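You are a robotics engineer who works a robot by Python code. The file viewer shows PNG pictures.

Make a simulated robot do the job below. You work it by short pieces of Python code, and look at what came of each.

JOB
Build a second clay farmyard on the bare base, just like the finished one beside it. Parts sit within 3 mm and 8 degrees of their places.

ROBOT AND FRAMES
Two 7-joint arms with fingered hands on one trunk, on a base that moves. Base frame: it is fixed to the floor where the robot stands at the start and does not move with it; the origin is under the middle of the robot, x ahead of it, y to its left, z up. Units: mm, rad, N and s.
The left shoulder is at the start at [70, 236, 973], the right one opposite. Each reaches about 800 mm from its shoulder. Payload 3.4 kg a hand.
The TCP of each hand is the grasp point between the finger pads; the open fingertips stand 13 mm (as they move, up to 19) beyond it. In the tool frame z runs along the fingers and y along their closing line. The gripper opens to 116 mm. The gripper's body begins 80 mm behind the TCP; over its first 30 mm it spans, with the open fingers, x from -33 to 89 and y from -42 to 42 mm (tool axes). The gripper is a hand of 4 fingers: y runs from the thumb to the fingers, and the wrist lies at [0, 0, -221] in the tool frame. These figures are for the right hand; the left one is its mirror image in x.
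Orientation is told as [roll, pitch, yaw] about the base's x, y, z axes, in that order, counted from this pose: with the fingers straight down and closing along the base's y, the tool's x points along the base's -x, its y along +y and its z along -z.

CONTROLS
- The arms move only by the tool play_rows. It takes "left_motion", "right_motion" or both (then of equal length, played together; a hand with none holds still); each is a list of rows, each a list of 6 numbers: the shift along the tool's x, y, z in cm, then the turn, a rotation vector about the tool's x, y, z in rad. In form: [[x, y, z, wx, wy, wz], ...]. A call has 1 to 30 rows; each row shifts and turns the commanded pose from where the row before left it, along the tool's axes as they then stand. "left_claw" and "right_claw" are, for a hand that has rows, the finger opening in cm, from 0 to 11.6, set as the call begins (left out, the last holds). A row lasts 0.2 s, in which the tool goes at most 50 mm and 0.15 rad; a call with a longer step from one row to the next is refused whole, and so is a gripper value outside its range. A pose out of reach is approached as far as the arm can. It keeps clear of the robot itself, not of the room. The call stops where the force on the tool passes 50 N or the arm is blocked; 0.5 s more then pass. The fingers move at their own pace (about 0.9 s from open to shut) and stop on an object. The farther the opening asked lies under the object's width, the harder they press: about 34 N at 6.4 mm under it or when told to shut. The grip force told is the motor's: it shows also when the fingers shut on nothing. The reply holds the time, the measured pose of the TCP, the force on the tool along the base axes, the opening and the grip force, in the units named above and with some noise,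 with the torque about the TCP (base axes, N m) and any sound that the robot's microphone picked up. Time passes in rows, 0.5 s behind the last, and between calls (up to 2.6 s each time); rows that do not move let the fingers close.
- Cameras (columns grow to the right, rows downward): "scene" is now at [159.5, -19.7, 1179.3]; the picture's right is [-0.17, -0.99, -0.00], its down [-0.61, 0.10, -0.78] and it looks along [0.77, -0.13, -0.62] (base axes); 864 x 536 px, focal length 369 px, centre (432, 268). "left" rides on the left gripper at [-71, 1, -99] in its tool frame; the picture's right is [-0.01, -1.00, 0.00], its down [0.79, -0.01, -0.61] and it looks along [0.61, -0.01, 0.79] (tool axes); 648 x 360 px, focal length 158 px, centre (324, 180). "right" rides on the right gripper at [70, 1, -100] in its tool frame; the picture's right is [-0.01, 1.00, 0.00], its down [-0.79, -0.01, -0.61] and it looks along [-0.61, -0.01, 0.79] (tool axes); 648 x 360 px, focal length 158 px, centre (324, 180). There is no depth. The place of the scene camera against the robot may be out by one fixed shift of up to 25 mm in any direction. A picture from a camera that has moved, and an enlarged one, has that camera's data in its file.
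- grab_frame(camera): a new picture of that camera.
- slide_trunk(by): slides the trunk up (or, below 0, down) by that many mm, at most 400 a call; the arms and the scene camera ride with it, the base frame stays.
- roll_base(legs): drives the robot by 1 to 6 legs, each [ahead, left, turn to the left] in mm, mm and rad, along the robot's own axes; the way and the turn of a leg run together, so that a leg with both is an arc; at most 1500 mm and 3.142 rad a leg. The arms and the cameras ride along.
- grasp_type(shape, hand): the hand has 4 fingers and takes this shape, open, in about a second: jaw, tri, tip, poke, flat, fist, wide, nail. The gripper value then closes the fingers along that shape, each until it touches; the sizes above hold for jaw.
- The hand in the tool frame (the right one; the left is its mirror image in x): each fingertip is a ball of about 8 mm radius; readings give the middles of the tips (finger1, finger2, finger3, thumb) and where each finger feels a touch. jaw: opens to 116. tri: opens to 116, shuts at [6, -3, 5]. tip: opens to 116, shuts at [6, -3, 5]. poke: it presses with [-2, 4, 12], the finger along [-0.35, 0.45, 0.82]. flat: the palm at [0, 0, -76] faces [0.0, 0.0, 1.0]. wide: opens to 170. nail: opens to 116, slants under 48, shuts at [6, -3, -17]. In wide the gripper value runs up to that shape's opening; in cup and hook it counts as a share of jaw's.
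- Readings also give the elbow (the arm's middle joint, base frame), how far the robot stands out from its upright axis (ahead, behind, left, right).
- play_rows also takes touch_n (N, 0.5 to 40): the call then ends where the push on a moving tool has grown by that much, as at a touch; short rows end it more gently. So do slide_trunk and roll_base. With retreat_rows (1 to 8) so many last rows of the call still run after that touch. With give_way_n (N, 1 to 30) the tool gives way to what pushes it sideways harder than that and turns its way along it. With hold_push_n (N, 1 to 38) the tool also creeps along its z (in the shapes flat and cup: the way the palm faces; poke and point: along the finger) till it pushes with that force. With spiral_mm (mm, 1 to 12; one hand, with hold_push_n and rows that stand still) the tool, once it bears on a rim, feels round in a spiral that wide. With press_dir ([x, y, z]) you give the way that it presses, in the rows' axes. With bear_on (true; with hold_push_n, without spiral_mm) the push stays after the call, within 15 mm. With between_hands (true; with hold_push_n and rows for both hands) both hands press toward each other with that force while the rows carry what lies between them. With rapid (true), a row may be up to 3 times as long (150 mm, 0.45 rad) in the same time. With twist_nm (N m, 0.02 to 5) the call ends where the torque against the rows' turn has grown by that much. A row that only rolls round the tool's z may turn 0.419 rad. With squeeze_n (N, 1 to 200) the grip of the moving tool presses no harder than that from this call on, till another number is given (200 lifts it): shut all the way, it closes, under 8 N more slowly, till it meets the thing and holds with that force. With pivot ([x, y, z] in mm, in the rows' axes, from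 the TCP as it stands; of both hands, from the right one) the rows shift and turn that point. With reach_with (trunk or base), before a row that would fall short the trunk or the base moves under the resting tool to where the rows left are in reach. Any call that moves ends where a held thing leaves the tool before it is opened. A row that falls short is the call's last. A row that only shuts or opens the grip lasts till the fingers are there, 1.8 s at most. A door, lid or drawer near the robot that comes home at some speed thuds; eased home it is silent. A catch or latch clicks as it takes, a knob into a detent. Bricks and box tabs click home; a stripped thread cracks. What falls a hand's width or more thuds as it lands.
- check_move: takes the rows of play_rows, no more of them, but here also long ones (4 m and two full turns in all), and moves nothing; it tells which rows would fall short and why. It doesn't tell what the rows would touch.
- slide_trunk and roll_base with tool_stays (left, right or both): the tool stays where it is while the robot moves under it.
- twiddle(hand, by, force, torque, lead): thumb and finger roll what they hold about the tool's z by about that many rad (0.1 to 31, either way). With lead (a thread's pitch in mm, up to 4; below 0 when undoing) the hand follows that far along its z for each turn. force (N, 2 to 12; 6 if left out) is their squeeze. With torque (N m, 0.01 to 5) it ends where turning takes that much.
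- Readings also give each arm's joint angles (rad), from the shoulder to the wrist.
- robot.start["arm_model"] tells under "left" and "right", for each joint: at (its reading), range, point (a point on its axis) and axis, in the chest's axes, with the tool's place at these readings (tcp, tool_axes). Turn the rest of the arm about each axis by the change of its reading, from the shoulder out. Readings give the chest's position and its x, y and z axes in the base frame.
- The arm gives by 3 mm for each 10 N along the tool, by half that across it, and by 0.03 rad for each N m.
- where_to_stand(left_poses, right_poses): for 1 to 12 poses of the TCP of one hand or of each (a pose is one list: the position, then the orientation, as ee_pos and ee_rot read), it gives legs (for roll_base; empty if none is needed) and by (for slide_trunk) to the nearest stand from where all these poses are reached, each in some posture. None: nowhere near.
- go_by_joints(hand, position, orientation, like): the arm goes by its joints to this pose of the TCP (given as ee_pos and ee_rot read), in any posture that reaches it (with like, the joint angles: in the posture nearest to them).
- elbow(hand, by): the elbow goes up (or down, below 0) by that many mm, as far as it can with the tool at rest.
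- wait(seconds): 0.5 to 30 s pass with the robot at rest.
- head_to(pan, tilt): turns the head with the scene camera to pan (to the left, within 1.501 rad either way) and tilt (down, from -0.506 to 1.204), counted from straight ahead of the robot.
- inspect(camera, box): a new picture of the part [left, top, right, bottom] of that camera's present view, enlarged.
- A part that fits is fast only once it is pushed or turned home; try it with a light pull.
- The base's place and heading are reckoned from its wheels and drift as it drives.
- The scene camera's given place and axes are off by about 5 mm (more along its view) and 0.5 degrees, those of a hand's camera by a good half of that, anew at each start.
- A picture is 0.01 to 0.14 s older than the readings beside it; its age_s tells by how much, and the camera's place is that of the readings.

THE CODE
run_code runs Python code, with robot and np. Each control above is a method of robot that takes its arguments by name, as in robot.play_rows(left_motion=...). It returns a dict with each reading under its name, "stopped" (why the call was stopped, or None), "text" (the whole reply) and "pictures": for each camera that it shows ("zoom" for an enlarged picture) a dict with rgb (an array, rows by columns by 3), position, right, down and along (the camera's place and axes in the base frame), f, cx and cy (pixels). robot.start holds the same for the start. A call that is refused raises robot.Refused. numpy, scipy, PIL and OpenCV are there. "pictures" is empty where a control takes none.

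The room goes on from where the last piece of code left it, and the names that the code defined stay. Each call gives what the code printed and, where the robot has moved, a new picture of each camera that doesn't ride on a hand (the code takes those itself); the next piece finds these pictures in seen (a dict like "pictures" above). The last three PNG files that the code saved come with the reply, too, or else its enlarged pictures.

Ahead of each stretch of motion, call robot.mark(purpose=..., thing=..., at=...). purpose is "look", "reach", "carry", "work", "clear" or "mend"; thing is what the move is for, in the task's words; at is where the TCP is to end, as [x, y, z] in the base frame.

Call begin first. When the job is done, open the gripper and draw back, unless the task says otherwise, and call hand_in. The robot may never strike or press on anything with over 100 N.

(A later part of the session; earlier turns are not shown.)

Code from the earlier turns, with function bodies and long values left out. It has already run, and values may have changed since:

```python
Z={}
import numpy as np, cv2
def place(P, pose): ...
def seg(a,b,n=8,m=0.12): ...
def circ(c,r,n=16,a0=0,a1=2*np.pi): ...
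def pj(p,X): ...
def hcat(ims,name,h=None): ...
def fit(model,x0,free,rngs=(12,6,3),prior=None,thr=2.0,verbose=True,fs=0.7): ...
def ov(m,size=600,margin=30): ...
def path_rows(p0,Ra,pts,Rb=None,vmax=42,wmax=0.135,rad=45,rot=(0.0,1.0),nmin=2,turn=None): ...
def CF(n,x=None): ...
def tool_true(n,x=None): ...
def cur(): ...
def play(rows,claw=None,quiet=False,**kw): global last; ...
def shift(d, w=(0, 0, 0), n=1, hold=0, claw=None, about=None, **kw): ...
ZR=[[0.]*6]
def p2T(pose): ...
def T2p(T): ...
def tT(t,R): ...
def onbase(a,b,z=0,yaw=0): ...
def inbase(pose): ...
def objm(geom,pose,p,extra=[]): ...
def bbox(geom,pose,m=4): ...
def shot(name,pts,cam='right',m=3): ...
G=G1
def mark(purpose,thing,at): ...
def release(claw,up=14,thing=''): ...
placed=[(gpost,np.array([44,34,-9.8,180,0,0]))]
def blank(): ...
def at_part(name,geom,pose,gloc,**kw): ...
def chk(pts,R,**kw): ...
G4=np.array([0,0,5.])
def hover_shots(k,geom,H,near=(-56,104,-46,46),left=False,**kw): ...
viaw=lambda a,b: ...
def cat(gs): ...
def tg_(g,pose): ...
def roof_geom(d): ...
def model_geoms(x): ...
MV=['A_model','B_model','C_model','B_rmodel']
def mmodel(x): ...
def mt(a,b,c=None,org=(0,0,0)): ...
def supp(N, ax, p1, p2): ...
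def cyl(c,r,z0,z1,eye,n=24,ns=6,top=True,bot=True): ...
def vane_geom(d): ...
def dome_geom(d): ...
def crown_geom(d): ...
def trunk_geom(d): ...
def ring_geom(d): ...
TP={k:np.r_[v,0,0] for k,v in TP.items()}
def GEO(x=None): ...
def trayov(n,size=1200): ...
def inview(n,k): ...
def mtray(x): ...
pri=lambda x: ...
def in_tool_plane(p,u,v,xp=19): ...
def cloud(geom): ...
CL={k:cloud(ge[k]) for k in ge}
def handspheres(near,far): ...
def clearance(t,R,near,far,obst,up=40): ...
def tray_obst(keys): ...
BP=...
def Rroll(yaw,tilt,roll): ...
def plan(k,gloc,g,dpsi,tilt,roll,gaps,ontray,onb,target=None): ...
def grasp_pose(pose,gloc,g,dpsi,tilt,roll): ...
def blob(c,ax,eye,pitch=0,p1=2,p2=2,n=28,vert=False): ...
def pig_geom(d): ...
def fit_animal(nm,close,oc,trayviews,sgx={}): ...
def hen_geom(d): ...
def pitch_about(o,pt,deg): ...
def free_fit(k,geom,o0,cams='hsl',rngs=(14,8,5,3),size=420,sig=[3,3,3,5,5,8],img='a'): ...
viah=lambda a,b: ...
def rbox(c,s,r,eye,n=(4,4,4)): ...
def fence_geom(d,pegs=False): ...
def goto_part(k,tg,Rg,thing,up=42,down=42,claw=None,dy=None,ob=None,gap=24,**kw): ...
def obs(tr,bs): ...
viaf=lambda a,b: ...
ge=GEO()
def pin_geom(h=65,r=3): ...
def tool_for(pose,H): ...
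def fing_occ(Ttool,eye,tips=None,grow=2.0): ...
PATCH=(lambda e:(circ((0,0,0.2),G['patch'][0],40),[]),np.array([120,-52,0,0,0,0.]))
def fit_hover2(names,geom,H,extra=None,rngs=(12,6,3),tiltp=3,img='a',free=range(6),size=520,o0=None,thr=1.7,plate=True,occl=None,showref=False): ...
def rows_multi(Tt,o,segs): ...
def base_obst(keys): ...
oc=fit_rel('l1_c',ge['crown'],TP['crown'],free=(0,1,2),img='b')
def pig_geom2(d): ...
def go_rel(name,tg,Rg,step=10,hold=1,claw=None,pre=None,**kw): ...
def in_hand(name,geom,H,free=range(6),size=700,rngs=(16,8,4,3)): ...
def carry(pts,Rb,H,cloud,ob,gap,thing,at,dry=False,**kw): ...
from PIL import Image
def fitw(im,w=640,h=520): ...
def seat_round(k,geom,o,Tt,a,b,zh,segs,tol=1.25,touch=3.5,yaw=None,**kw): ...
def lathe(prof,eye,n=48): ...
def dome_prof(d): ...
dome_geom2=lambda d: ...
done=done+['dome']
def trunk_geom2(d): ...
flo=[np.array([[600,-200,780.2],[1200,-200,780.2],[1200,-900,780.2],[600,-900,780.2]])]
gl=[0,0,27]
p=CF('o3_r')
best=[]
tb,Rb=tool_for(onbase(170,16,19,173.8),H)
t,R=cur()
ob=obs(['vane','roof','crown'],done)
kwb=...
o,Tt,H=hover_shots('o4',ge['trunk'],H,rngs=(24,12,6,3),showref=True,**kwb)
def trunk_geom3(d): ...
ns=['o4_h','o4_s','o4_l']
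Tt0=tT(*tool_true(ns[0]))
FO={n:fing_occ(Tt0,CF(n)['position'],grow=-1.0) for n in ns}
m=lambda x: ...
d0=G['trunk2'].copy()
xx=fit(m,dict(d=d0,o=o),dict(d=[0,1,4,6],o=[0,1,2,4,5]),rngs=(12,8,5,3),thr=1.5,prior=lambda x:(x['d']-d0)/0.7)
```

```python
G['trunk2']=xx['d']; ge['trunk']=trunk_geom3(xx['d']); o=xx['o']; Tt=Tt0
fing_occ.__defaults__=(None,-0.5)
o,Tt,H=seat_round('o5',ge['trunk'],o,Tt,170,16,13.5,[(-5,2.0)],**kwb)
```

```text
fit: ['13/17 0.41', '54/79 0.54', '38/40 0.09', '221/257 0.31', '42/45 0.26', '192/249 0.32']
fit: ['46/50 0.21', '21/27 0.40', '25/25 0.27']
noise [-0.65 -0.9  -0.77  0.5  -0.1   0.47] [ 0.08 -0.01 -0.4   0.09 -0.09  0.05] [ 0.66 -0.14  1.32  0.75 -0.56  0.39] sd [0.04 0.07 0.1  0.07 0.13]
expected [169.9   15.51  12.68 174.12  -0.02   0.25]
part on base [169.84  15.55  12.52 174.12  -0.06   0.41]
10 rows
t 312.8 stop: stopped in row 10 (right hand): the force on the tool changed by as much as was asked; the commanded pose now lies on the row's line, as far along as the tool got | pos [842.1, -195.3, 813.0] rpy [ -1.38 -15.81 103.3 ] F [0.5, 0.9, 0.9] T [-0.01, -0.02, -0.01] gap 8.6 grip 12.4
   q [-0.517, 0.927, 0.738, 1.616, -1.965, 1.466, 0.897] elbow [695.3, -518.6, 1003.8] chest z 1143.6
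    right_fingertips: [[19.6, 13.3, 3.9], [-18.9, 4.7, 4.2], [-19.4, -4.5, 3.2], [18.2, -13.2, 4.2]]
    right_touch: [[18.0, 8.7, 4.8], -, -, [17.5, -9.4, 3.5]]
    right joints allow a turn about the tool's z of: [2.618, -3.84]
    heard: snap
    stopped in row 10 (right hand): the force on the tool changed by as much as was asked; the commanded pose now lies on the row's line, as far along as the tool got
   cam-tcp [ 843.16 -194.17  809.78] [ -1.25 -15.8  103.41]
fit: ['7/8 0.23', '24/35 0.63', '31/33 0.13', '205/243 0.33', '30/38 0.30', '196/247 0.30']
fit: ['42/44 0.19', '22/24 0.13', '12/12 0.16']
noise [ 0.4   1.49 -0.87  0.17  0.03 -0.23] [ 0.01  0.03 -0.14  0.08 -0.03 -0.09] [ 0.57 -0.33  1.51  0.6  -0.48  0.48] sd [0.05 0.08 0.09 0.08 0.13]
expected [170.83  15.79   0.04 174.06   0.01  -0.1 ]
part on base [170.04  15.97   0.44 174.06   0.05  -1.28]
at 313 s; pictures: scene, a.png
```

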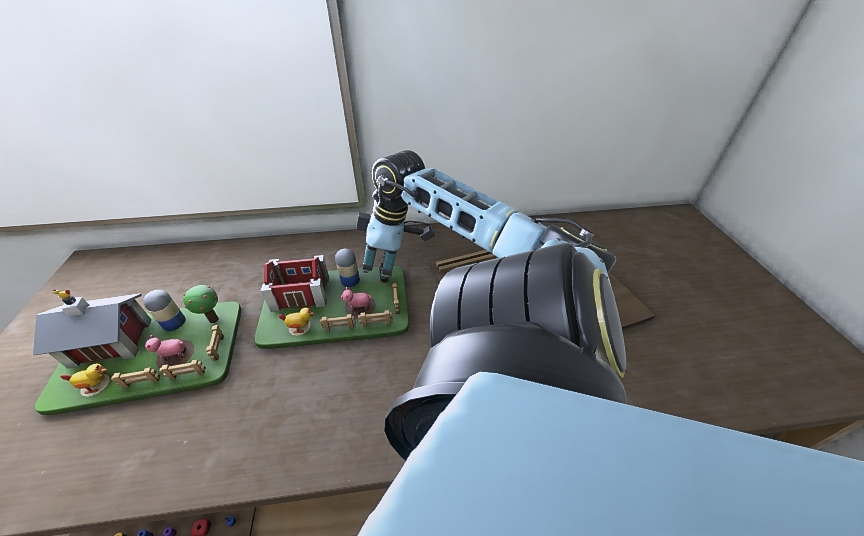

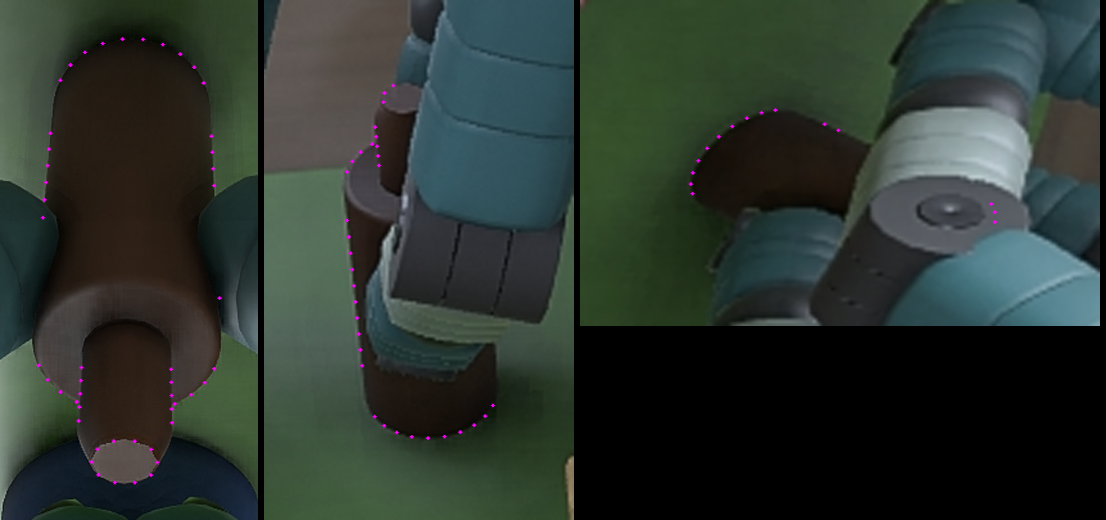

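```python
mark('work','light pull on tree trunk',cur()[0]+[0,0,1])
r=shift([0,0,2.4],n=4,touch_n=2.5)
o,Tt,H=hover_shots('o6',ge['trunk'],H,rngs=(8,4,3),img=None,**kwb)
from scipy import ndimage as ndi
def crown_hit(p,uv,pose,grow=0.6):
    # ray against the crown's surface, in the crown's own frame
    T=np.linalg.inv(p2T(pose)); d=p['along']+p['right']*(uv[0]-p['cx'])/p['f']+p['down']*(uv[1]-p['cy'])/p['f']; d/=np.linalg.norm(d)
    c=T[:3,:3]@p['position']+T[:3,3]; d=T[:3,:3]@d; s=np.linalg.norm(c-[0,0,22.1])+np.arange(-35,35,0.05); X=c+s[:,None]*d
    f=(np.hypot(X[:,0],X[:,1])/(25.95+grow))**2.43+(np.abs(X[:,2]-22.11)/(22.11+grow))**2.43; i=np.where(f<1)[0]
    if len(i): return X[i[0]],1-f.min()
    return X[f.argmin()],1-f.min()
def apples(n,pose):
    p=CF(n); im=Z[n]['rgb'].astype(float); uv=pj(p,bbox(ge['crown'],pose)); R_,G_,B_=im[...,0],im[...,1],im[...,2]
    mk=(R_>1.35*G_+8)&(R_>1.2*B_); L,k=ndi.label(ndi.binary_opening(mk,iterations=1)); out=[]
    for i in range(1,k+1):
        yy,xx_=np.nonzero(L==i)
        if len(yy)<12 or len(yy)>4000: continue
        X,q=crown_hit(p,(xx_.mean(),yy.mean()),pose)
        if q>-0.15 and X[2]>14: out.append((np.degrees(np.arctan2(X[1],X[0]))%360,X[2]-22.11,np.hypot(X[0],X[1]),q,len(yy)))
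    return np.array(sorted(out))
pm=T2p(p2T(G['mp'])@p2T(np.array([170,16,36.5,0,0,0.])))
np.set_printoptions(precision=2,suppress=True)
for n in MV+['l7_m','l7_ml']: print(n); print(apples(n,pm))
print('tray'); print(apples('l1_c',oc*[1,1,1,0,0,0]))
blank()
```

```text
t 314.2 stop: stopped in row 4 (right hand): the force on the tool changed by as much as was asked; the commanded pose now lies on the row's line, as far along as the tool got | pos [840.9, -195.7, 812.9] rpy [ -1.2  -15.7  103.42] F [-0.2, 0.2, -0.8] T [0.04, -0.04, -0.04] gap 8.1 grip 11.6
   q [-0.515, 0.929, 0.737, 1.614, -1.963, 1.464, 0.897] elbow [696.3, -523.3, 1004.0] chest z 1143.7
    right_fingertips: [[19.6, 13.3, 3.9], [-18.9, 4.7, 4.2], [-19.4, -4.5, 3.2], [18.2, -13.2, 4.2]]
    right_touch: [[18.5, 7.3, 5.6], -, -, [18.5, -9.5, 4.0]]
    right joints allow a turn about the tool's z of: [2.618, -3.84]
    stopped in row 4 (right hand): the force on the tool changed by as much as was asked; the commanded pose now lies on the row's line, as far along as the tool got
   cam-tcp [ 843.05 -193.58  809.99] [ -1.24 -15.87 103.39]
fit: ['7/9 0.33', '28/42 0.52', '31/32 0.08', '210/243 0.33', '30/37 0.27', '193/246 0.33']
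fit: ['42/44 0.18', '24/26 0.20', '12/12 0.10']
noise [ 0.31  1.63 -1.05  0.27  0.09 -0.15] [ 0.17  0.   -0.29  0.07 -0.11 -0.02] [ 0.31 -0.1   1.13  0.75 -0.48  0.64] sd [0.05 0.08 0.08 0.08 0.13]
expected [169.5   16.12   0.85 174.05   0.06  -1.34]
part on base [170.06  16.04   0.45 174.05  -0.02  -0.06]
A_model
[[ 31.06  17.76  19.64  -0.03  73.  ]
 [111.61  18.34  18.56  -0.01  58.  ]
 [179.1   16.44  20.64   0.27 147.  ]
 [216.81   1.06  26.51   0.51 193.  ]
 [250.65  16.29  20.81   0.99 251.  ]
 [287.73   1.05  26.52   0.6  202.  ]
 [321.6   16.38  20.68   0.41 178.  ]
 [344.9    5.23  26.24   0.    31.  ]]
B_model
[[ 35.18  16.39  20.71   0.02  92.  ]
 [173.19  15.27  21.99  -0.01 114.  ]
 [215.22   0.54  26.54   0.08 150.  ]
 [250.81  16.21  20.87   0.78 241.  ]
 [287.69   1.03  26.5    0.83 252.  ]
 [320.84  16.32  20.77   0.82 229.  ]
 [359.14   0.61  26.54   0.08 105.  ]]
C_model
[[ 33.64  16.77  20.3    0.13 132.  ]
 [106.49  19.07  17.75  -0.03  44.  ]
 [176.94  16.1   21.72  -0.05 120.  ]
 [213.24   0.08  26.85  -0.03 129.  ]
 [250.4   16.35  20.75   0.64 255.  ]
 [287.8    1.24  26.53   0.75 275.  ]
 [321.    16.46  20.64   0.94 271.  ]
 [358.36   1.2   26.54   0.25 145.  ]]
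B_rmodel
[[  0.42  -0.1   26.54   0.13  35.  ]
 [ 33.3   16.46  20.62   0.27  54.  ]
 [106.65  16.3   20.81   0.    29.  ]
 [179.15  16.55  20.55   0.06  38.  ]
 [220.52   3.09  26.46   0.01  21.  ]
 [252.1   16.47  20.6    0.66  66.  ]
 [288.55   0.92  26.53   0.44  61.  ]
 [322.13  16.31  20.77   0.94  85.  ]]
l7_m
[[ 33.73  16.79  20.27   0.18 114.  ]
 [107.28  17.89  19.61  -0.04  52.  ]
 [173.86  14.87  22.47  -0.02 106.  ]
 [213.28   0.06  26.81  -0.02 100.  ]
 [250.38  16.4   20.67   0.67 206.  ]
 [287.72   1.31  26.52   0.66 192.  ]
 [321.15  16.51  20.57   0.95 216.  ]
 [358.64   1.2   26.54   0.22 115.  ]]
l7_ml
[[ 34.73  17.57  19.34   0.08 134.  ]
 [105.44  14.01  22.85  -0.   122.  ]
 [213.56  -0.46  26.54   0.22 161.  ]
 [248.01  16.25  20.79   0.96 245.  ]
 [285.65   1.43  26.52   0.36 138.  ]
 [319.1   17.06  19.95   0.58 188.  ]
 [344.18  10.01  24.98   0.07  44.  ]]
tray
[[  14.25    0.82   26.54    0.08 2052.  ]
 [  47.95   16.63   20.42    0.4  3637.  ]
 [  72.98   11.56   24.3     0.03  202.  ]
 [ 120.87   16.1    21.      0.03 1690.  ]
 [ 191.64   16.04   21.07    0.02 1054.  ]
 [ 265.29   16.75   20.31    0.35 1487.  ]
 [ 302.27    0.79   26.54    0.07 1071.  ]
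 [ 336.74   16.65   20.42    0.84 3343.  ]]
at 314 s; pictures: scene, z.png
```

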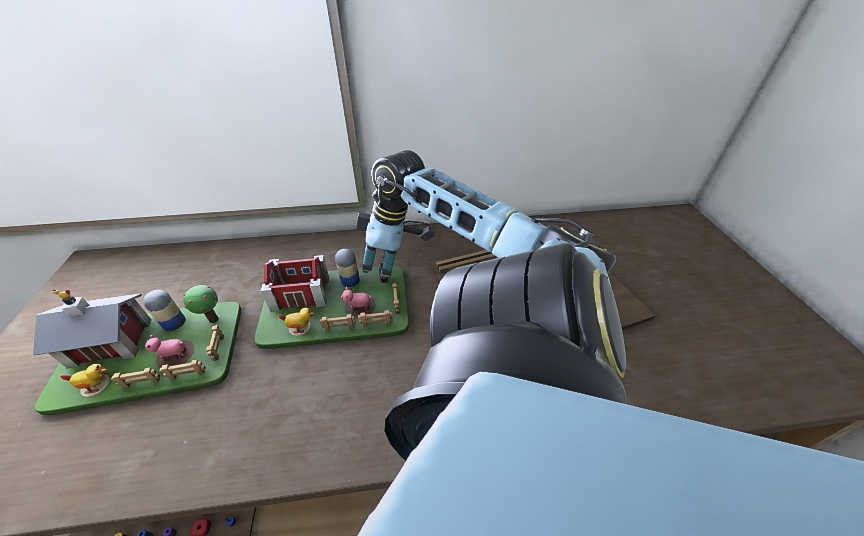

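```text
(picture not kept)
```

```python
placed.append((ge['trunk'],np.array([170,16,0.3,0,0,0.]))); done=done+['trunk']
TP['crown']=np.array([871.4,-588.0,768.4,14.3,0,0]); BP['crown']=[170,16,36.5,72]; gl=[0,0,22.1]
plan('crown',gl,G4,108,0,0,[(36,36),(60,60)],['vane','roof'],done)
tg,Rg=grasp_pose(TP['crown'],gl,G4,108,0,0)
ob=obs(['vane','roof','crown'],done)
t,R=cur(); pts=[t+[0,0,58],tg+[0,0,72],tg]; kk=dict(rad=[22,24],rot=(0.2,0.8),wmax=0.145)
rows,poses=path_rows(t,R,pts,Rg,**kk); print(chk(pts,Rg,**kk))
for gap in(30,45,60):
    print(gap,[ {k:float(v) for k,v in clearance(p_,R_,gap,gap,ob,up=0)[0].items()} for p_,R_ in [(t,R),(t+[0,0,5],R),(t+[0,0,15],R)]+list(poses)])
blank()
```

```text
crown tray psi 122 [({'roof': np.float64(10.1)}, np.float64(12.3)), ({'roof': np.float64(4.3)}, np.float64(12.3))]
crown base psi 109 [({}, np.float64(50.3)), ({}, np.float64(50.3))]
(15, 'every row is in reach')
30 [{'trunk': 6.7}, {'trunk': 6.7}, {'trunk': 6.9}, {'trunk': 6.8}, {}, {}, {}, {}, {}, {}, {}, {}, {}, {}, {}, {'t_crown': 10.0}, {'t_crown': -3.9}, {'t_roof': 11.7, 't_crown': -4.4}]
45 [{'f2': 10.4}, {}, {}, {}, {}, {}, {}, {}, {}, {}, {}, {}, {}, {}, {}, {}, {'t_crown': 2.1}, {'t_roof': 8.3, 't_crown': 1.4}]
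60 [{'f2': 9.9}, {'f2': 11.8}, {}, {}, {}, {}, {}, {}, {}, {}, {}, {}, {}, {}, {}, {}, {'t_roof': 10.7, 't_crown': 8.3}, {'t_roof': 4.3, 't_crown': 7.9}]
at 314 s; pictures: scene, z.png
```

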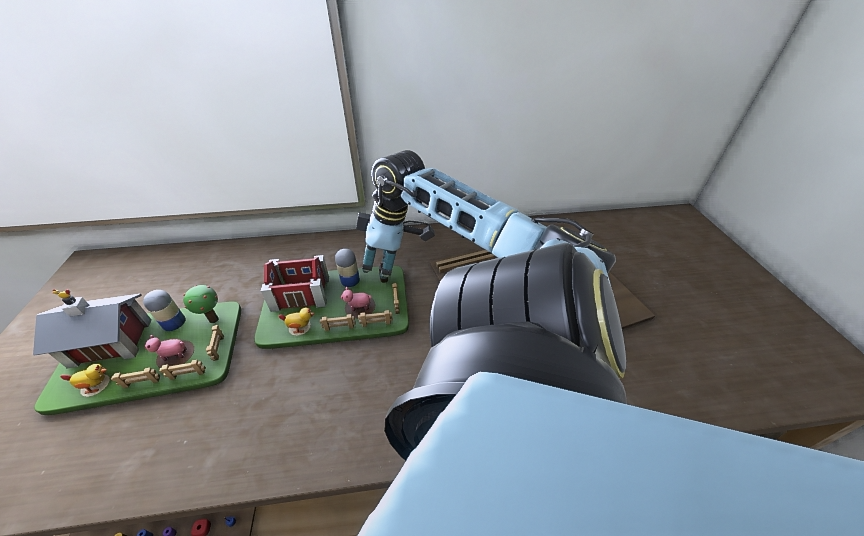

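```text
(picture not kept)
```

```python
for dp in(72,108,144): plan('crown',gl,G4,dp,0,0,[(36,36),(58,58)],['vane','roof'],done)
blank()
```

```text
crown tray psi 86 [({'roof': np.float64(9.9)}, np.float64(12.3)), ({'roof': np.float64(2.7)}, np.float64(12.3))]
crown base psi 73 [({}, np.float64(50.3)), ({}, np.float64(50.3))]
crown tray psi 122 [({'roof': np.float64(10.1)}, np.float64(12.3)), ({'roof': np.float64(4.8)}, np.float64(12.3))]
crown base psi 109 [({}, np.float64(50.3)), ({}, np.float64(50.3))]
crown tray psi 158 [({'roof': np.float64(9.8)}, np.float64(12.3)), ({'roof': np.float64(10.7)}, np.float64(12.3))]
crown base psi 145 [({'dome': np.float64(9.5)}, np.float64(50.3)), ({'beige': np.float64(8.6), 'dome': np.float64(6.9)}, np.float64(50.3))]
at 314 s; pictures: z.png
```

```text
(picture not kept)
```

```python
tg,Rg=grasp_pose(TP['crown'],gl,G4,144,0,0)
r=release(30,up=58,thing='tree trunk')
r=goto_part('crown',tg+[1.5,0,0],Rg,'tree crown',up=58,down=72,claw=60,gap=60,ob=ob,rad=[22,24],rot=(0.15,0.8))
e,H,o=at_part('p1_r',ge['crown'],TP['crown'],gl,free=(0,1,2),size=600)
print(apples('p1_r',o*[1,1,1,0,0,0]))
```

```text
least room {'t_crown': 6.7, 't_roof': 9.8}
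t 319.0 stop: None | pos [868.5, -588.9, 796.4] rpy [  0.06  -0.06 158.08] F [-0.2, -0.1, 0.8] T [0.0, 0.03, 0.03] gap 59.2 grip 0.0
   q [-0.986, 0.332, 1.447, 1.623, -2.121, 1.672, -0.864] elbow [569.6, -662.9, 1003.0] chest z 1143.3
    right_mean force: [0.01, -0.05, -0.35]
    right_fingertips: [[19.9, 37.6, 4.7], [-18.7, 36.8, 3.5], [-19.3, -38.4, 4.7], [18.0, -38.2, 4.7]]
    right joints allow a turn about the tool's z of: [4.189, -2.094]
   cam-tcp [ 869.32 -587.74  796.15] [  0.02   0.12 158.06]
fit: ['40/62 0.71']
moved by [0.92 0.33 0.12 0.   0.   0.  ] sd [0.05 0.04 0.1 ]
grasp point in tool [ 2.74 -1.18  5.54]
[[  13.98    1.02   26.54    0.1   714.  ]
 [  48.04   16.68   20.4     0.37 1118.  ]
 [ 122.63   14.84   22.29   -0.01  609.  ]
 [ 190.18   15.06   22.13   -0.01  627.  ]
 [ 264.99   16.74   20.34    0.34 1105.  ]
 [ 302.23    0.99   26.53    0.1   761.  ]
 [ 336.53   16.63   20.39    0.89 1717.  ]]
at 319 s; pictures: scene, a.png
```

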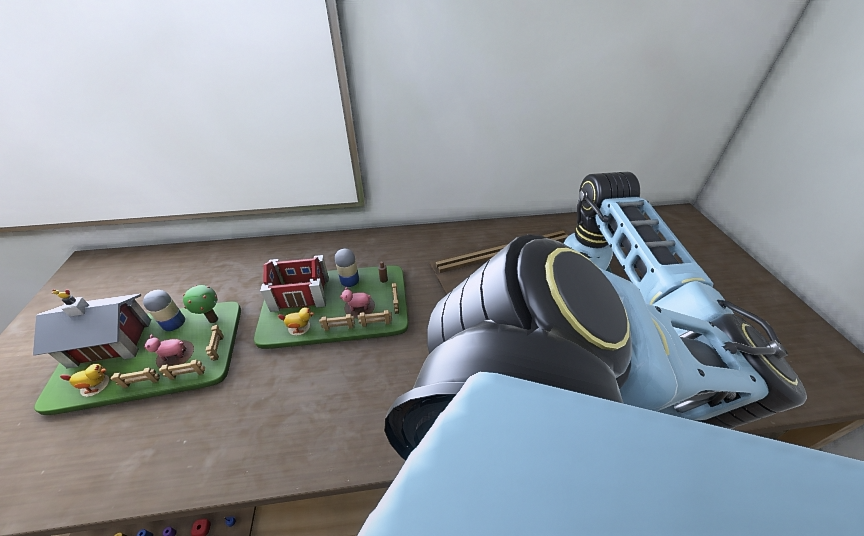

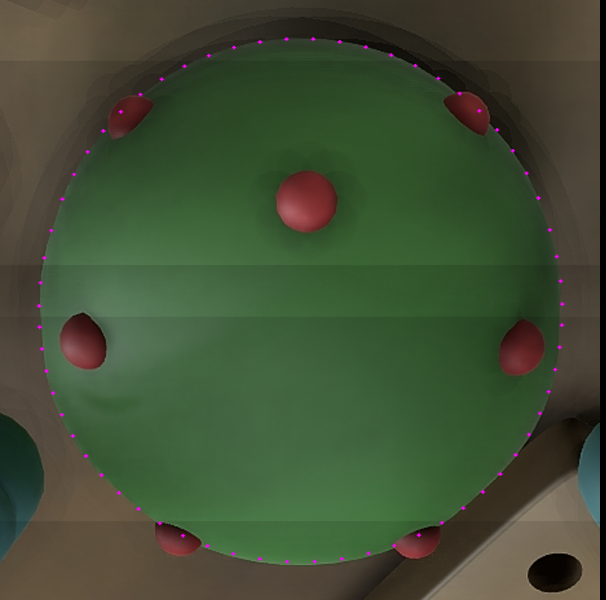

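```python
def crown_geom2(d):
    R_,h_,p_,re,ze,ru,zu,ra,off=d[:9]
    def g(e):
        gs=[blob(np.array([0,0,22.11]),[R_,R_,h_],e,0,p_,2,64,vert=True)]
        for k in range(5):
            for r_,z_,a_ in((re,ze,72*k),(ru,zu,72*k+off)):
                gs.append(blob(np.array([r_*np.cos(np.radians(a_)),r_*np.sin(np.radians(a_)),22.11+z_]),[ra]*3,e,n=10))
        return cat(gs)
    return g
d0=np.array([25.95,22.11,2.43,25.5,1.0,19.8,16.1,2.5,34.4])
def m(x):
    g=crown_geom2(x['d']); return [objm(g,T2p(p2T(G['mp'])@p2T(x['om'])),CF(n)) for n in ['A_model','B_model','C_model','l7_m']]+[objm(g,x['o1'],CF('l1_c')),objm(g,x['o2'],CF('p1_r'))]
xx=fit(m,dict(d=d0,om=np.array([170,16,36.5,0,0,0.]),o1=np.r_[oc[:3],14.3,0,0],o2=o.copy()),dict(d=None,om=[0,1,2,3],o1=[0,1,2,3],o2=[0,1,2,3]),rngs=(12,8,5,3),prior=lambda x:np.r_[(x['d']-d0)/1.0,(x['om'][:2]-[170,16])/0.3])
print(xx['d'],xx['om'],xx['o1'],xx['o2']); M=m(xx); hcat([ov(M[i],560,14) for i in(0,4,5)],'a')
```

```text
fit: ['107/125 0.34', '96/119 0.42', '98/120 0.45', '98/124 0.47', '86/109 0.51', '85/112 0.47']
[25.89 22.    2.47 25.45  0.61 20.04 15.76  2.43 34.33] [170.05  15.74  36.68   0.05   0.     0.  ] [ 872.66 -587.06  767.35   14.11    0.      0.  ] [ 872.4  -587.69  768.94   14.02    0.      0.  ]
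at 319 s; pictures: a.png
```

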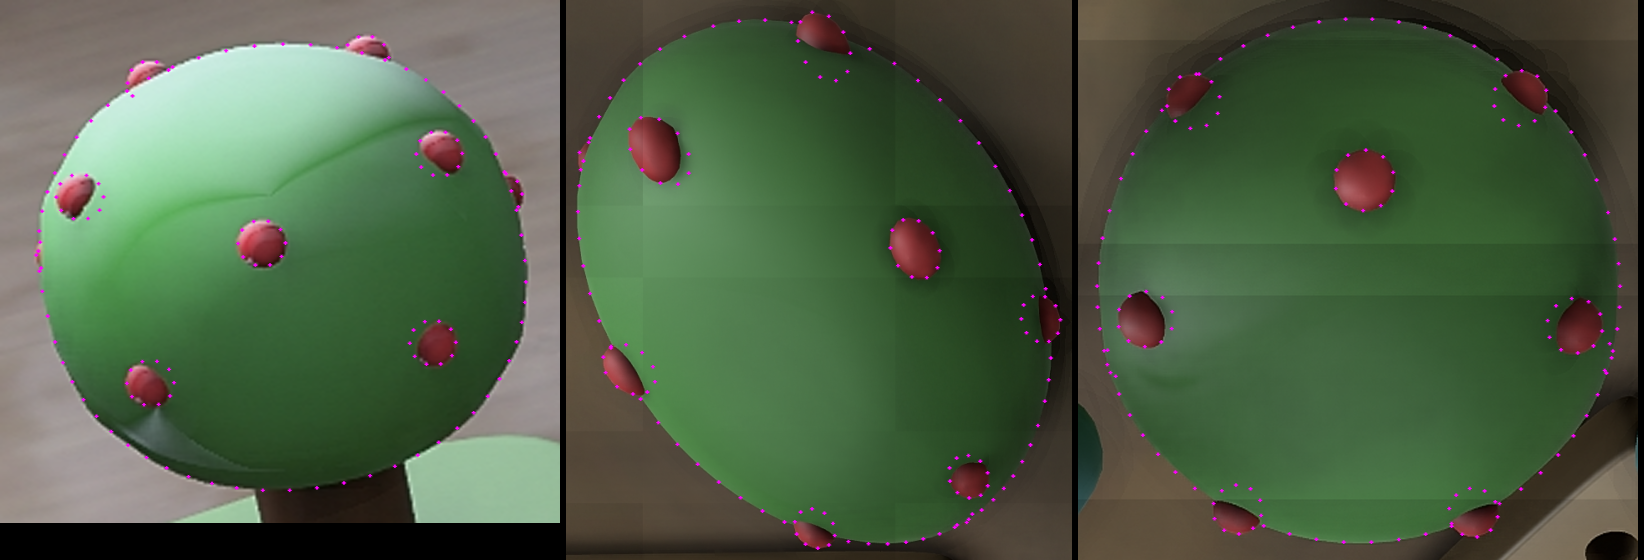

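```python
G['crown2']=xx['d']; ge['crown']=crown_geom2(xx['d']); o=xx['o2']; gl=[0,0,21.5]
t,R=tool_true('p1_r'); e=R.T@(place(gl,o)-t); print(e); H=np.linalg.inv(tT(t,R))@p2T(o); dd=(e-np.array(G4))*0.8; H[:3,3]-=dd
t,R=cur(); r=shift(R@dd,n=1,quiet=True)
e,H,o=at_part('p2_r',ge['crown'],T2p(tT(*cur())@H),gl,rngs=(24,12,6,3),img=None)
assert np.linalg.norm(e-G4)<2.2
r=play(ZR*2,claw=0,squeeze_n=14)
H2,o2=in_hand('p3_r',ge['crown'],H,size=600); print(o2,(H2@np.r_[gl,1])[:3])
```

```text
[ 2.83 -1.19  5.72]
fit: ['87/112 0.54']
moved by [-0.75 -0.41  0.37  0.04  0.    0.  ] sd [0.05 0.03 0.08 0.08]
grasp point in tool [0.03 0.42 4.78]
t 321.1 stop: None | pos [872.3, -588.5, 796.0] rpy [  0.06   0.06 158.08] F [-0.2, -0.2, 0.2] T [0.02, 0.04, 0.02] gap 33.9 grip 9.9
   q [-0.984, 0.342, 1.445, 1.607, -2.121, 1.667, -0.866] elbow [577.2, -663.6, 1002.3] chest z 1143.3
    right_mean force: [-0.1, 0.07, 0.07]
    right_fingertips: [[19.3, 23.3, 4.1], [-19.1, 25.6, 4.0], [-19.1, -25.7, 5.5], [18.9, -22.3, 4.5]]
    right_touch: [[15.3, 20.2, 3.6], [-14.2, 21.9, 5.3], [-16.6, -20.6, 4.9], [15.7, -18.1, 4.2]]
    right joints allow a turn about the tool's z of: [4.189, -2.094]
   cam-tcp [ 874.21 -587.88  794.29] [  0.13   0.17 158.1 ]
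fit: ['68/87 0.45']
moved by [ 0.15  0.07  0.26 -0.17 -0.54 -0.41] sd [0.09 0.08 0.09 0.1  0.13 0.13]
[ 874.23 -588.28  768.28   13.93   -0.66   -0.38] [-0.1   0.23  4.52]
at 321 s; pictures: scene, a.png
```

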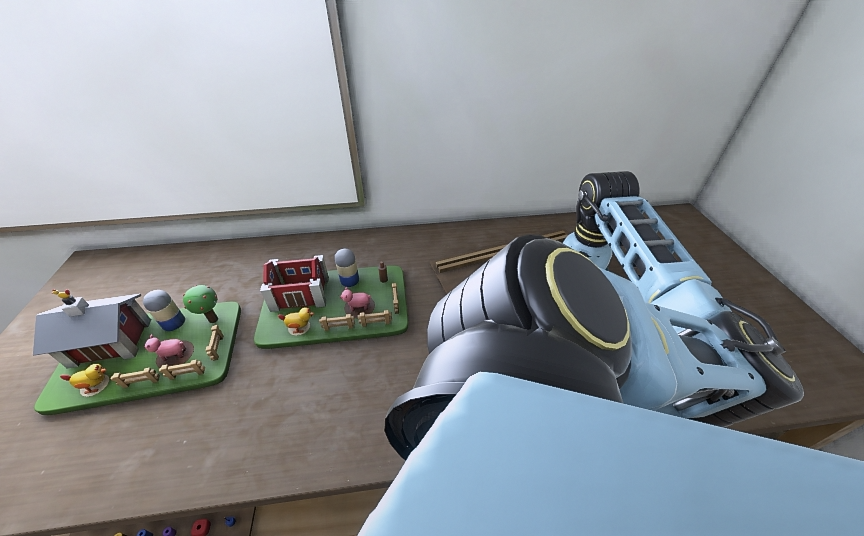

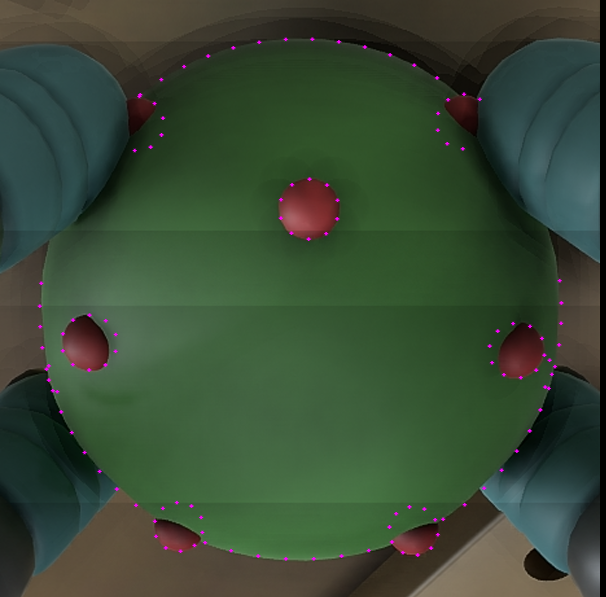

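```python
H=H2
tb,Rb=tool_for(onbase(170,16,59,72),H); t,R=cur()
ob=obs(['vane','roof'],done)
r=carry([t+[0,0,tb[2]-t[2]+2],tb],Rb,H,CL['crown'],ob,(34,34),'tree crown',tool_for(onbase(170,16,36.5,72),H)[0],rad=[36],rot=(0.15,0.85),vmax=38)
kwb=dict(near=(20,210,-112,50),extra=[PATCH,placed[0],placed[1],placed[12],placed[13],placed[14],placed[15],placed[16]],left=True,occl=placed,tiltp=2)
o,Tt,H=hover_shots('p4',ge['crown'],H,rngs=(20,10,5,3),**kwb)
```

```text
hand room {} part room {'trunk': 7.1} (14, 'every row is in reach')
t 324.4 stop: None | pos [847.3, -211.5, 862.5] rpy [ -0.17  -0.74 145.7 ] F [-0.6, 0.1, -1.0] T [0.0, 0.01, 0.02] gap 33.3 grip 14.1
   q [-0.531, 1.166, 0.712, 1.581, -1.909, 1.7, 0.284] elbow [728.8, -494.4, 1054.8] chest z 1144.6
    right_mean force: [0.21, 0.79, -0.94]
    right_fingertips: [[19.3, 23.3, 4.1], [-19.1, 25.6, 4.0], [-19.6, -24.8, 4.1], [18.7, -22.4, 3.6]]
    right_touch: [[14.3, 20.5, 4.3], [-15.7, 21.9, 4.8], [-17.0, -20.8, 5.4], [16.4, -17.7, 5.3]]
    right joints allow a turn about the tool's z of: [2.793, -3.316]
   cam-tcp [ 847.93 -211.23  861.62] [ -0.2   -0.66 145.63]
fit: ['8/8 0.23', '98/131 0.49', '31/33 0.08', '359/398 0.19', '31/34 0.28', '356/421 0.25']
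fit: ['47/77 0.80', '41/46 0.49', '54/63 0.26']
noise [ 0.21  0.08 -0.48 -0.81  0.7   1.31] [ 0.08  0.03  0.09  0.19 -0.17 -0.14] [ 0.68 -0.23  1.17  0.75 -0.69  0.32] sd [0.09 0.09 0.05 0.1  0.14 0.15]
expected [172.78  15.75  61.53  72.16   0.06   0.18]
part on base [172.54  15.72  60.8   72.5    0.12  -0.56]
at 324 s; pictures: scene, a.png
```

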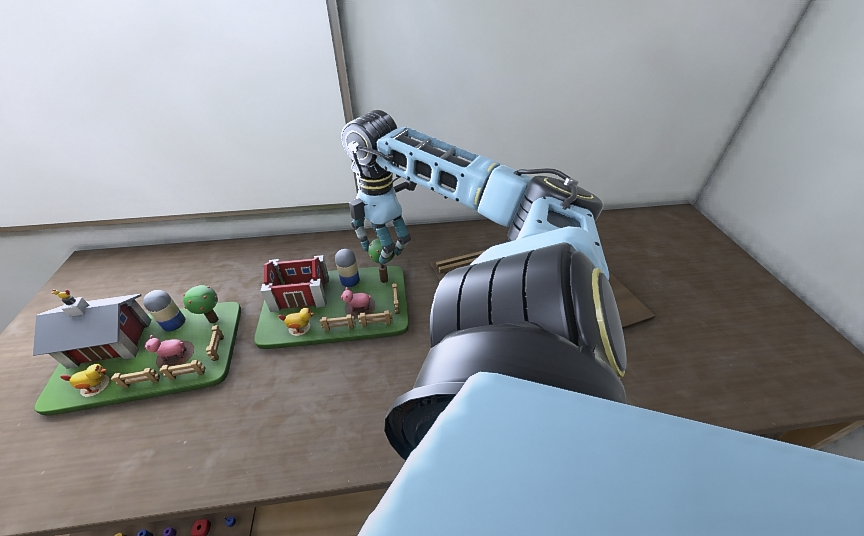

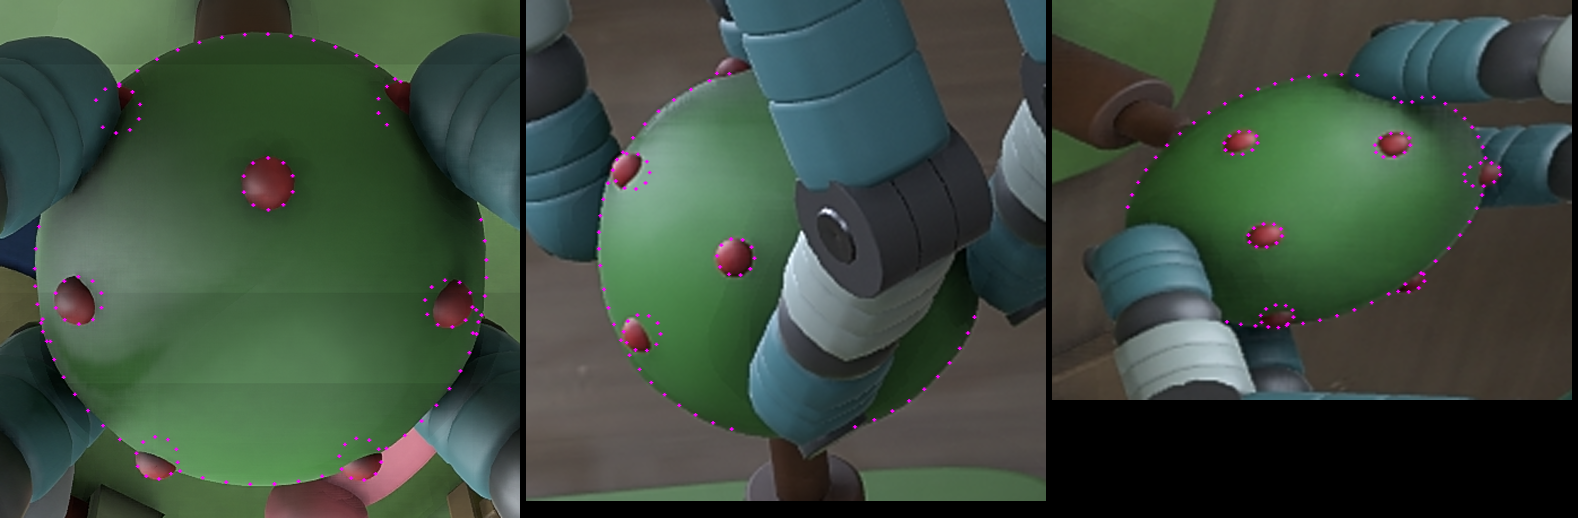

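```python
o,Tt,H=seat_round('p5',ge['crown'],o,Tt,170.0,16,54,[(31,2.0)],yaw=72,**kwb)
```

```text
fit: ['10/12 0.46', '106/141 0.50', '30/32 0.07', '350/387 0.19', '32/35 0.27', '341/405 0.26']
fit: ['48/76 0.72', '38/46 0.49', '52/62 0.32']
noise [ 0.96  0.44 -0.58 -1.14  0.96  1.  ] [ 0.09  0.05  0.08  0.19 -0.15 -0.14] [ 0.64 -0.2   1.17  0.71 -0.65  0.36] sd [0.09 0.09 0.05 0.1  0.14 0.14]
expected [168.49  15.62  54.52  72.03   0.07  -0.5 ]
part on base [168.57  15.67  54.57  72.03   0.01  -0.54]
12 rows
t 328.0 stop: stopped in row 11 (right hand): the force on the tool changed by as much as was asked; the commanded pose now lies on the row's line, as far along as the tool got | pos [847.2, -209.5, 838.7] rpy [  0.34  -1.32 145.07] F [0.1, -0.3, 1.2] T [0.0, 0.01, 0.04] gap 33.3 grip 14.2
   q [-0.511, 1.175, 0.621, 1.534, -1.895, 1.628, 0.284] elbow [725.4, -490.6, 1054.9] chest z 1144.6
    right_fingertips: [[19.3, 23.3, 4.1], [-19.1, 25.6, 4.0], [-19.6, -24.8, 4.1], [18.7, -22.4, 3.6]]
    right_touch: [[14.6, 20.2, 4.4], [-15.2, 23.1, 5.0], [-16.5, -20.5, 3.6], [16.0, -17.5, 4.6]]
    right joints allow a turn about the tool's z of: [2.967, -3.316]
    stopped in row 11 (right hand): the force on the tool changed by as much as was asked; the commanded pose now lies on the row's line, as far along as the tool got
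   cam-tcp [ 848.69 -209.14  837.61] [  0.55  -1.3  145.2 ]
fit: ['11/13 0.27', '97/141 0.51', '30/33 0.08', '342/379 0.20', '31/35 0.29', '333/391 0.26']
fit: ['43/75 0.92', '37/44 0.38', '49/63 0.37']
noise [-0.16  1.16  0.64  0.16 -0.    0.14] [-0.    0.08  0.17  0.14 -0.07 -0.17] [ 0.56 -0.22  1.12  0.69 -0.75  0.46] sd [0.1  0.09 0.05 0.1  0.15 0.15]
expected [169.41  16.31  36.57  72.1   -0.14   0.26]
part on base [169.45  16.19  36.47  72.17  -0.34   0.3 ]
at 328 s; pictures: scene, a.png
```

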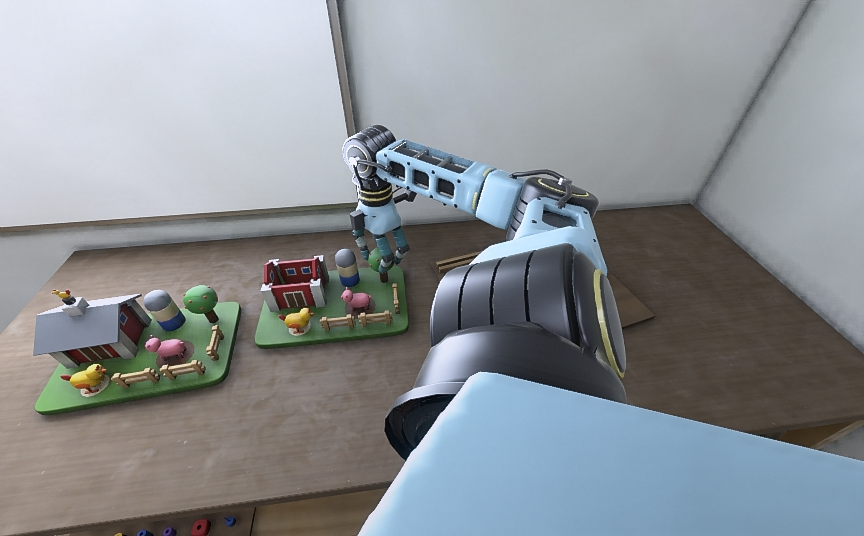

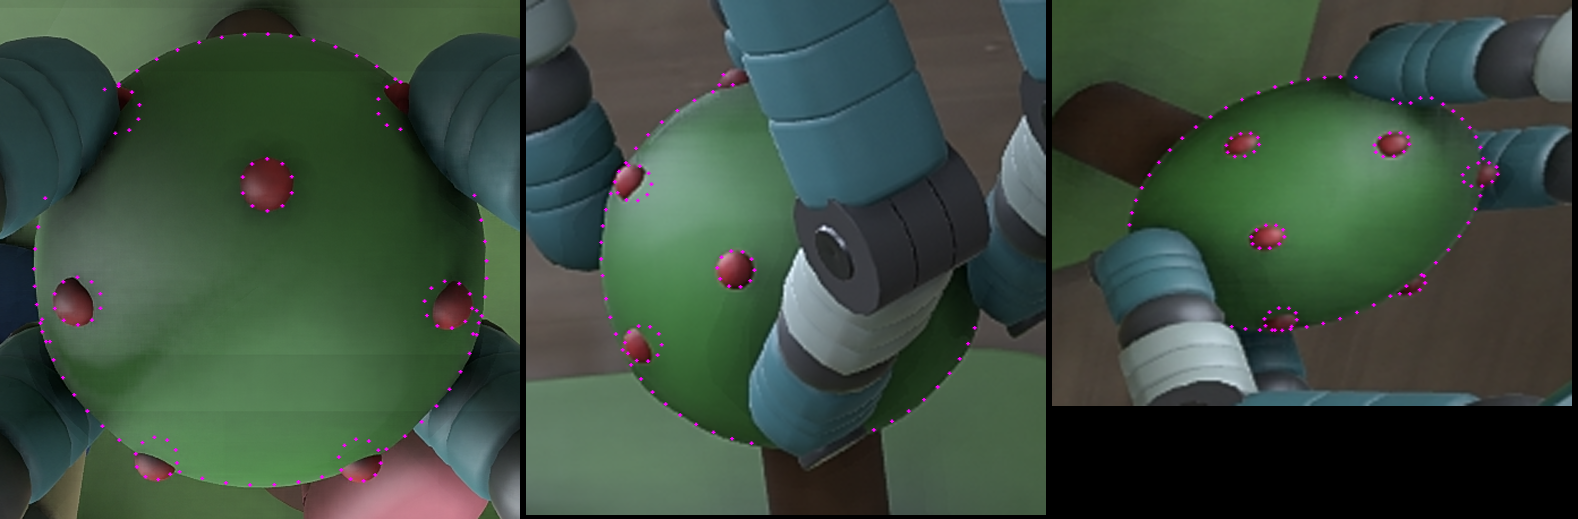

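```python
mark('work','press tree crown home',cur()[0]-[0,0,1])
r=shift([0,0,-7],n=7,touch_n=12)
o,Tt,H=hover_shots('p6',ge['crown'],H,rngs=(12,6,3),**kwb)
```

```text
t 330.2 stop: stopped in row 7 (right hand): the force on the tool changed by as much as was asked; the commanded pose now lies on the row's line, as far along as the tool got | pos [846.8, -209.6, 838.6] rpy [  0.23  -1.03 145.07] F [0.3, -0.2, 1.3] T [-0.01, 0.0, 0.0] gap 33.5 grip 13.4
   q [-0.515, 1.171, 0.627, 1.541, -1.901, 1.628, 0.288] elbow [723.3, -494.0, 1052.9] chest z 1144.4
    right_fingertips: [[19.0, 23.5, 4.3], [-18.9, 25.3, 4.3], [-19.6, -24.8, 4.1], [18.7, -22.4, 3.6]]
    right_touch: [[15.4, 20.1, 3.4], [-14.6, 22.8, 5.1], [-17.2, -21.1, 4.8], [16.5, -18.6, 5.3]]
    right joints allow a turn about the tool's z of: [2.967, -3.316]
    stopped in row 7 (right hand): the force on the tool changed by as much as was asked; the commanded pose now lies on the row's line, as far along as the tool got
   cam-tcp [ 847.36 -208.39  838.76] [  0.23  -1.1  145.12]
fit: ['12/16 0.30', '98/143 0.57', '31/33 0.11', '344/380 0.20', '30/35 0.26', '331/394 0.27']
fit: ['47/78 0.80', '40/46 0.38', '52/63 0.36']
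noise [-0.05 -0.66  0.78  0.22  0.75  0.27] [-0.1   0.05  0.15  0.17 -0.08 -0.22] [ 0.72 -0.39  1.33  0.54 -0.74  0.38] sd [0.1  0.09 0.05 0.1  0.15 0.15]
expected [169.51  15.95  36.36  72.1   -0.24  -0.03]
part on base [169.38  15.91  36.49  72.16  -0.42   0.2 ]
at 330 s; pictures: scene, a.png
```

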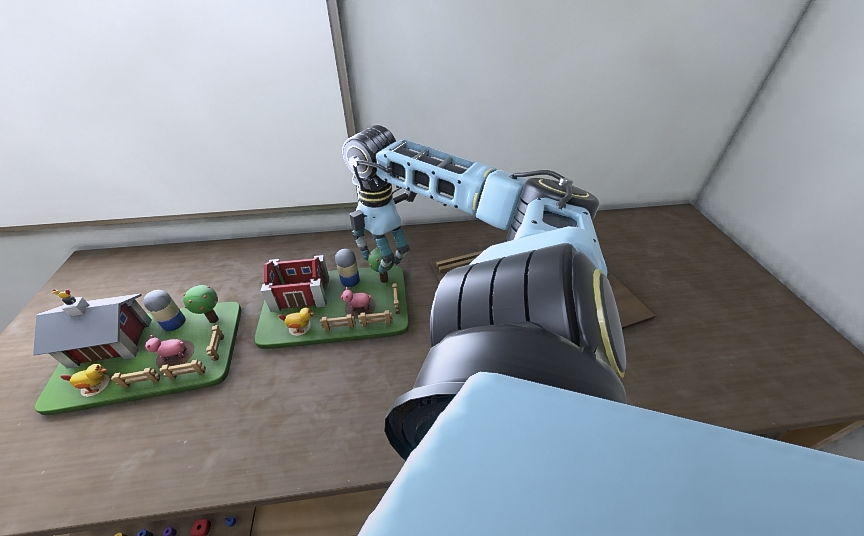

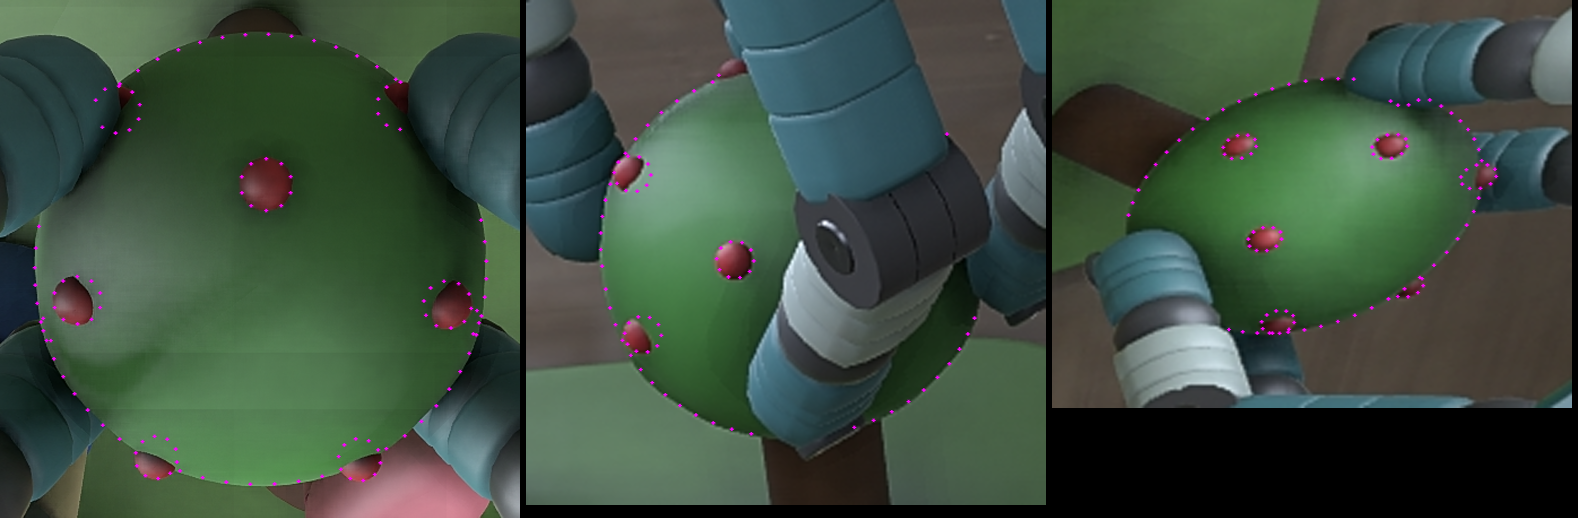

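```python
placed.append((ge['crown'],np.r_[inbase(o)[:3],0,0,0])); done=done+['crown']
Pr=bbox(ge['roof'],TP['roof']); shot('p7_t',Pr,'scene'); ims=[]; names=[]
for n in list(Z.keys()):
    try: p=CF(n)
    except Exception: continue
    if not isinstance(Z[n],dict) or 'rgb' not in Z[n]: continue
    X=place([[0,0,80]],TP['roof']); 
    if (X[0]-p['position'])@p['along']<20: continue
    uv=pj(p,place([[x_,y_,z_] for x_ in(-60,60) for y_,z_ in((-54,56),(0,93),(54,56))],TP['roof'])); h_,w_=Z[n]['rgb'].shape[:2]
    ins=((uv>0)&(uv<[w_,h_])).all(1).sum()
    if ins>=2: names.append((n,int(ins),np.round(p['position']).tolist()))
print(names)
for n,_,_ in names[:12]:
    p=CF(n); uv=pj(p,Pr); x0,y0=np.maximum(uv.min(0)-20,0).astype(int); x1,y1=(uv.max(0)+20).astype(int); im=Z[n]['rgb'][y0:y1,x0:x1]
    if im.size: ims.append(fitw((255*(im/255.)**0.6).astype(np.uint8),480,400))
ims+=[np.zeros((400,480,3),np.uint8)]*12
Image.fromarray(np.vstack([np.hstack(ims[4*i:4*i+4]) for i in range(3)])).save('a.png')
```

```text
[('A_tray', 6, [149.0, -14.0, 1167.0]), ('B_lall', 6, [197.0, 114.0, 1172.0]), ('C_lbase', 6, [294.0, 13.0, 1241.0]), ('D_f', 6, [804.0, -402.0, 999.0]), ('D_tray', 6, [804.0, -402.0, 999.0]), ('D_sc', 3, [325.0, -422.0, 1227.0]), ('E_f', 5, [807.0, -364.0, 919.0]), ('S_tray', 4, [744.0, -459.0, 929.0]), ('c1_tray', 3, [1051.0, -549.0, 945.0]), ('e1_tray', 3, [1014.0, -485.0, 922.0]), ('j1_tray', 3, [844.0, -644.0, 912.0]), ('p7_t', 6, [325.0, -421.0, 1328.0])]
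at 330 s; pictures: a.png
```

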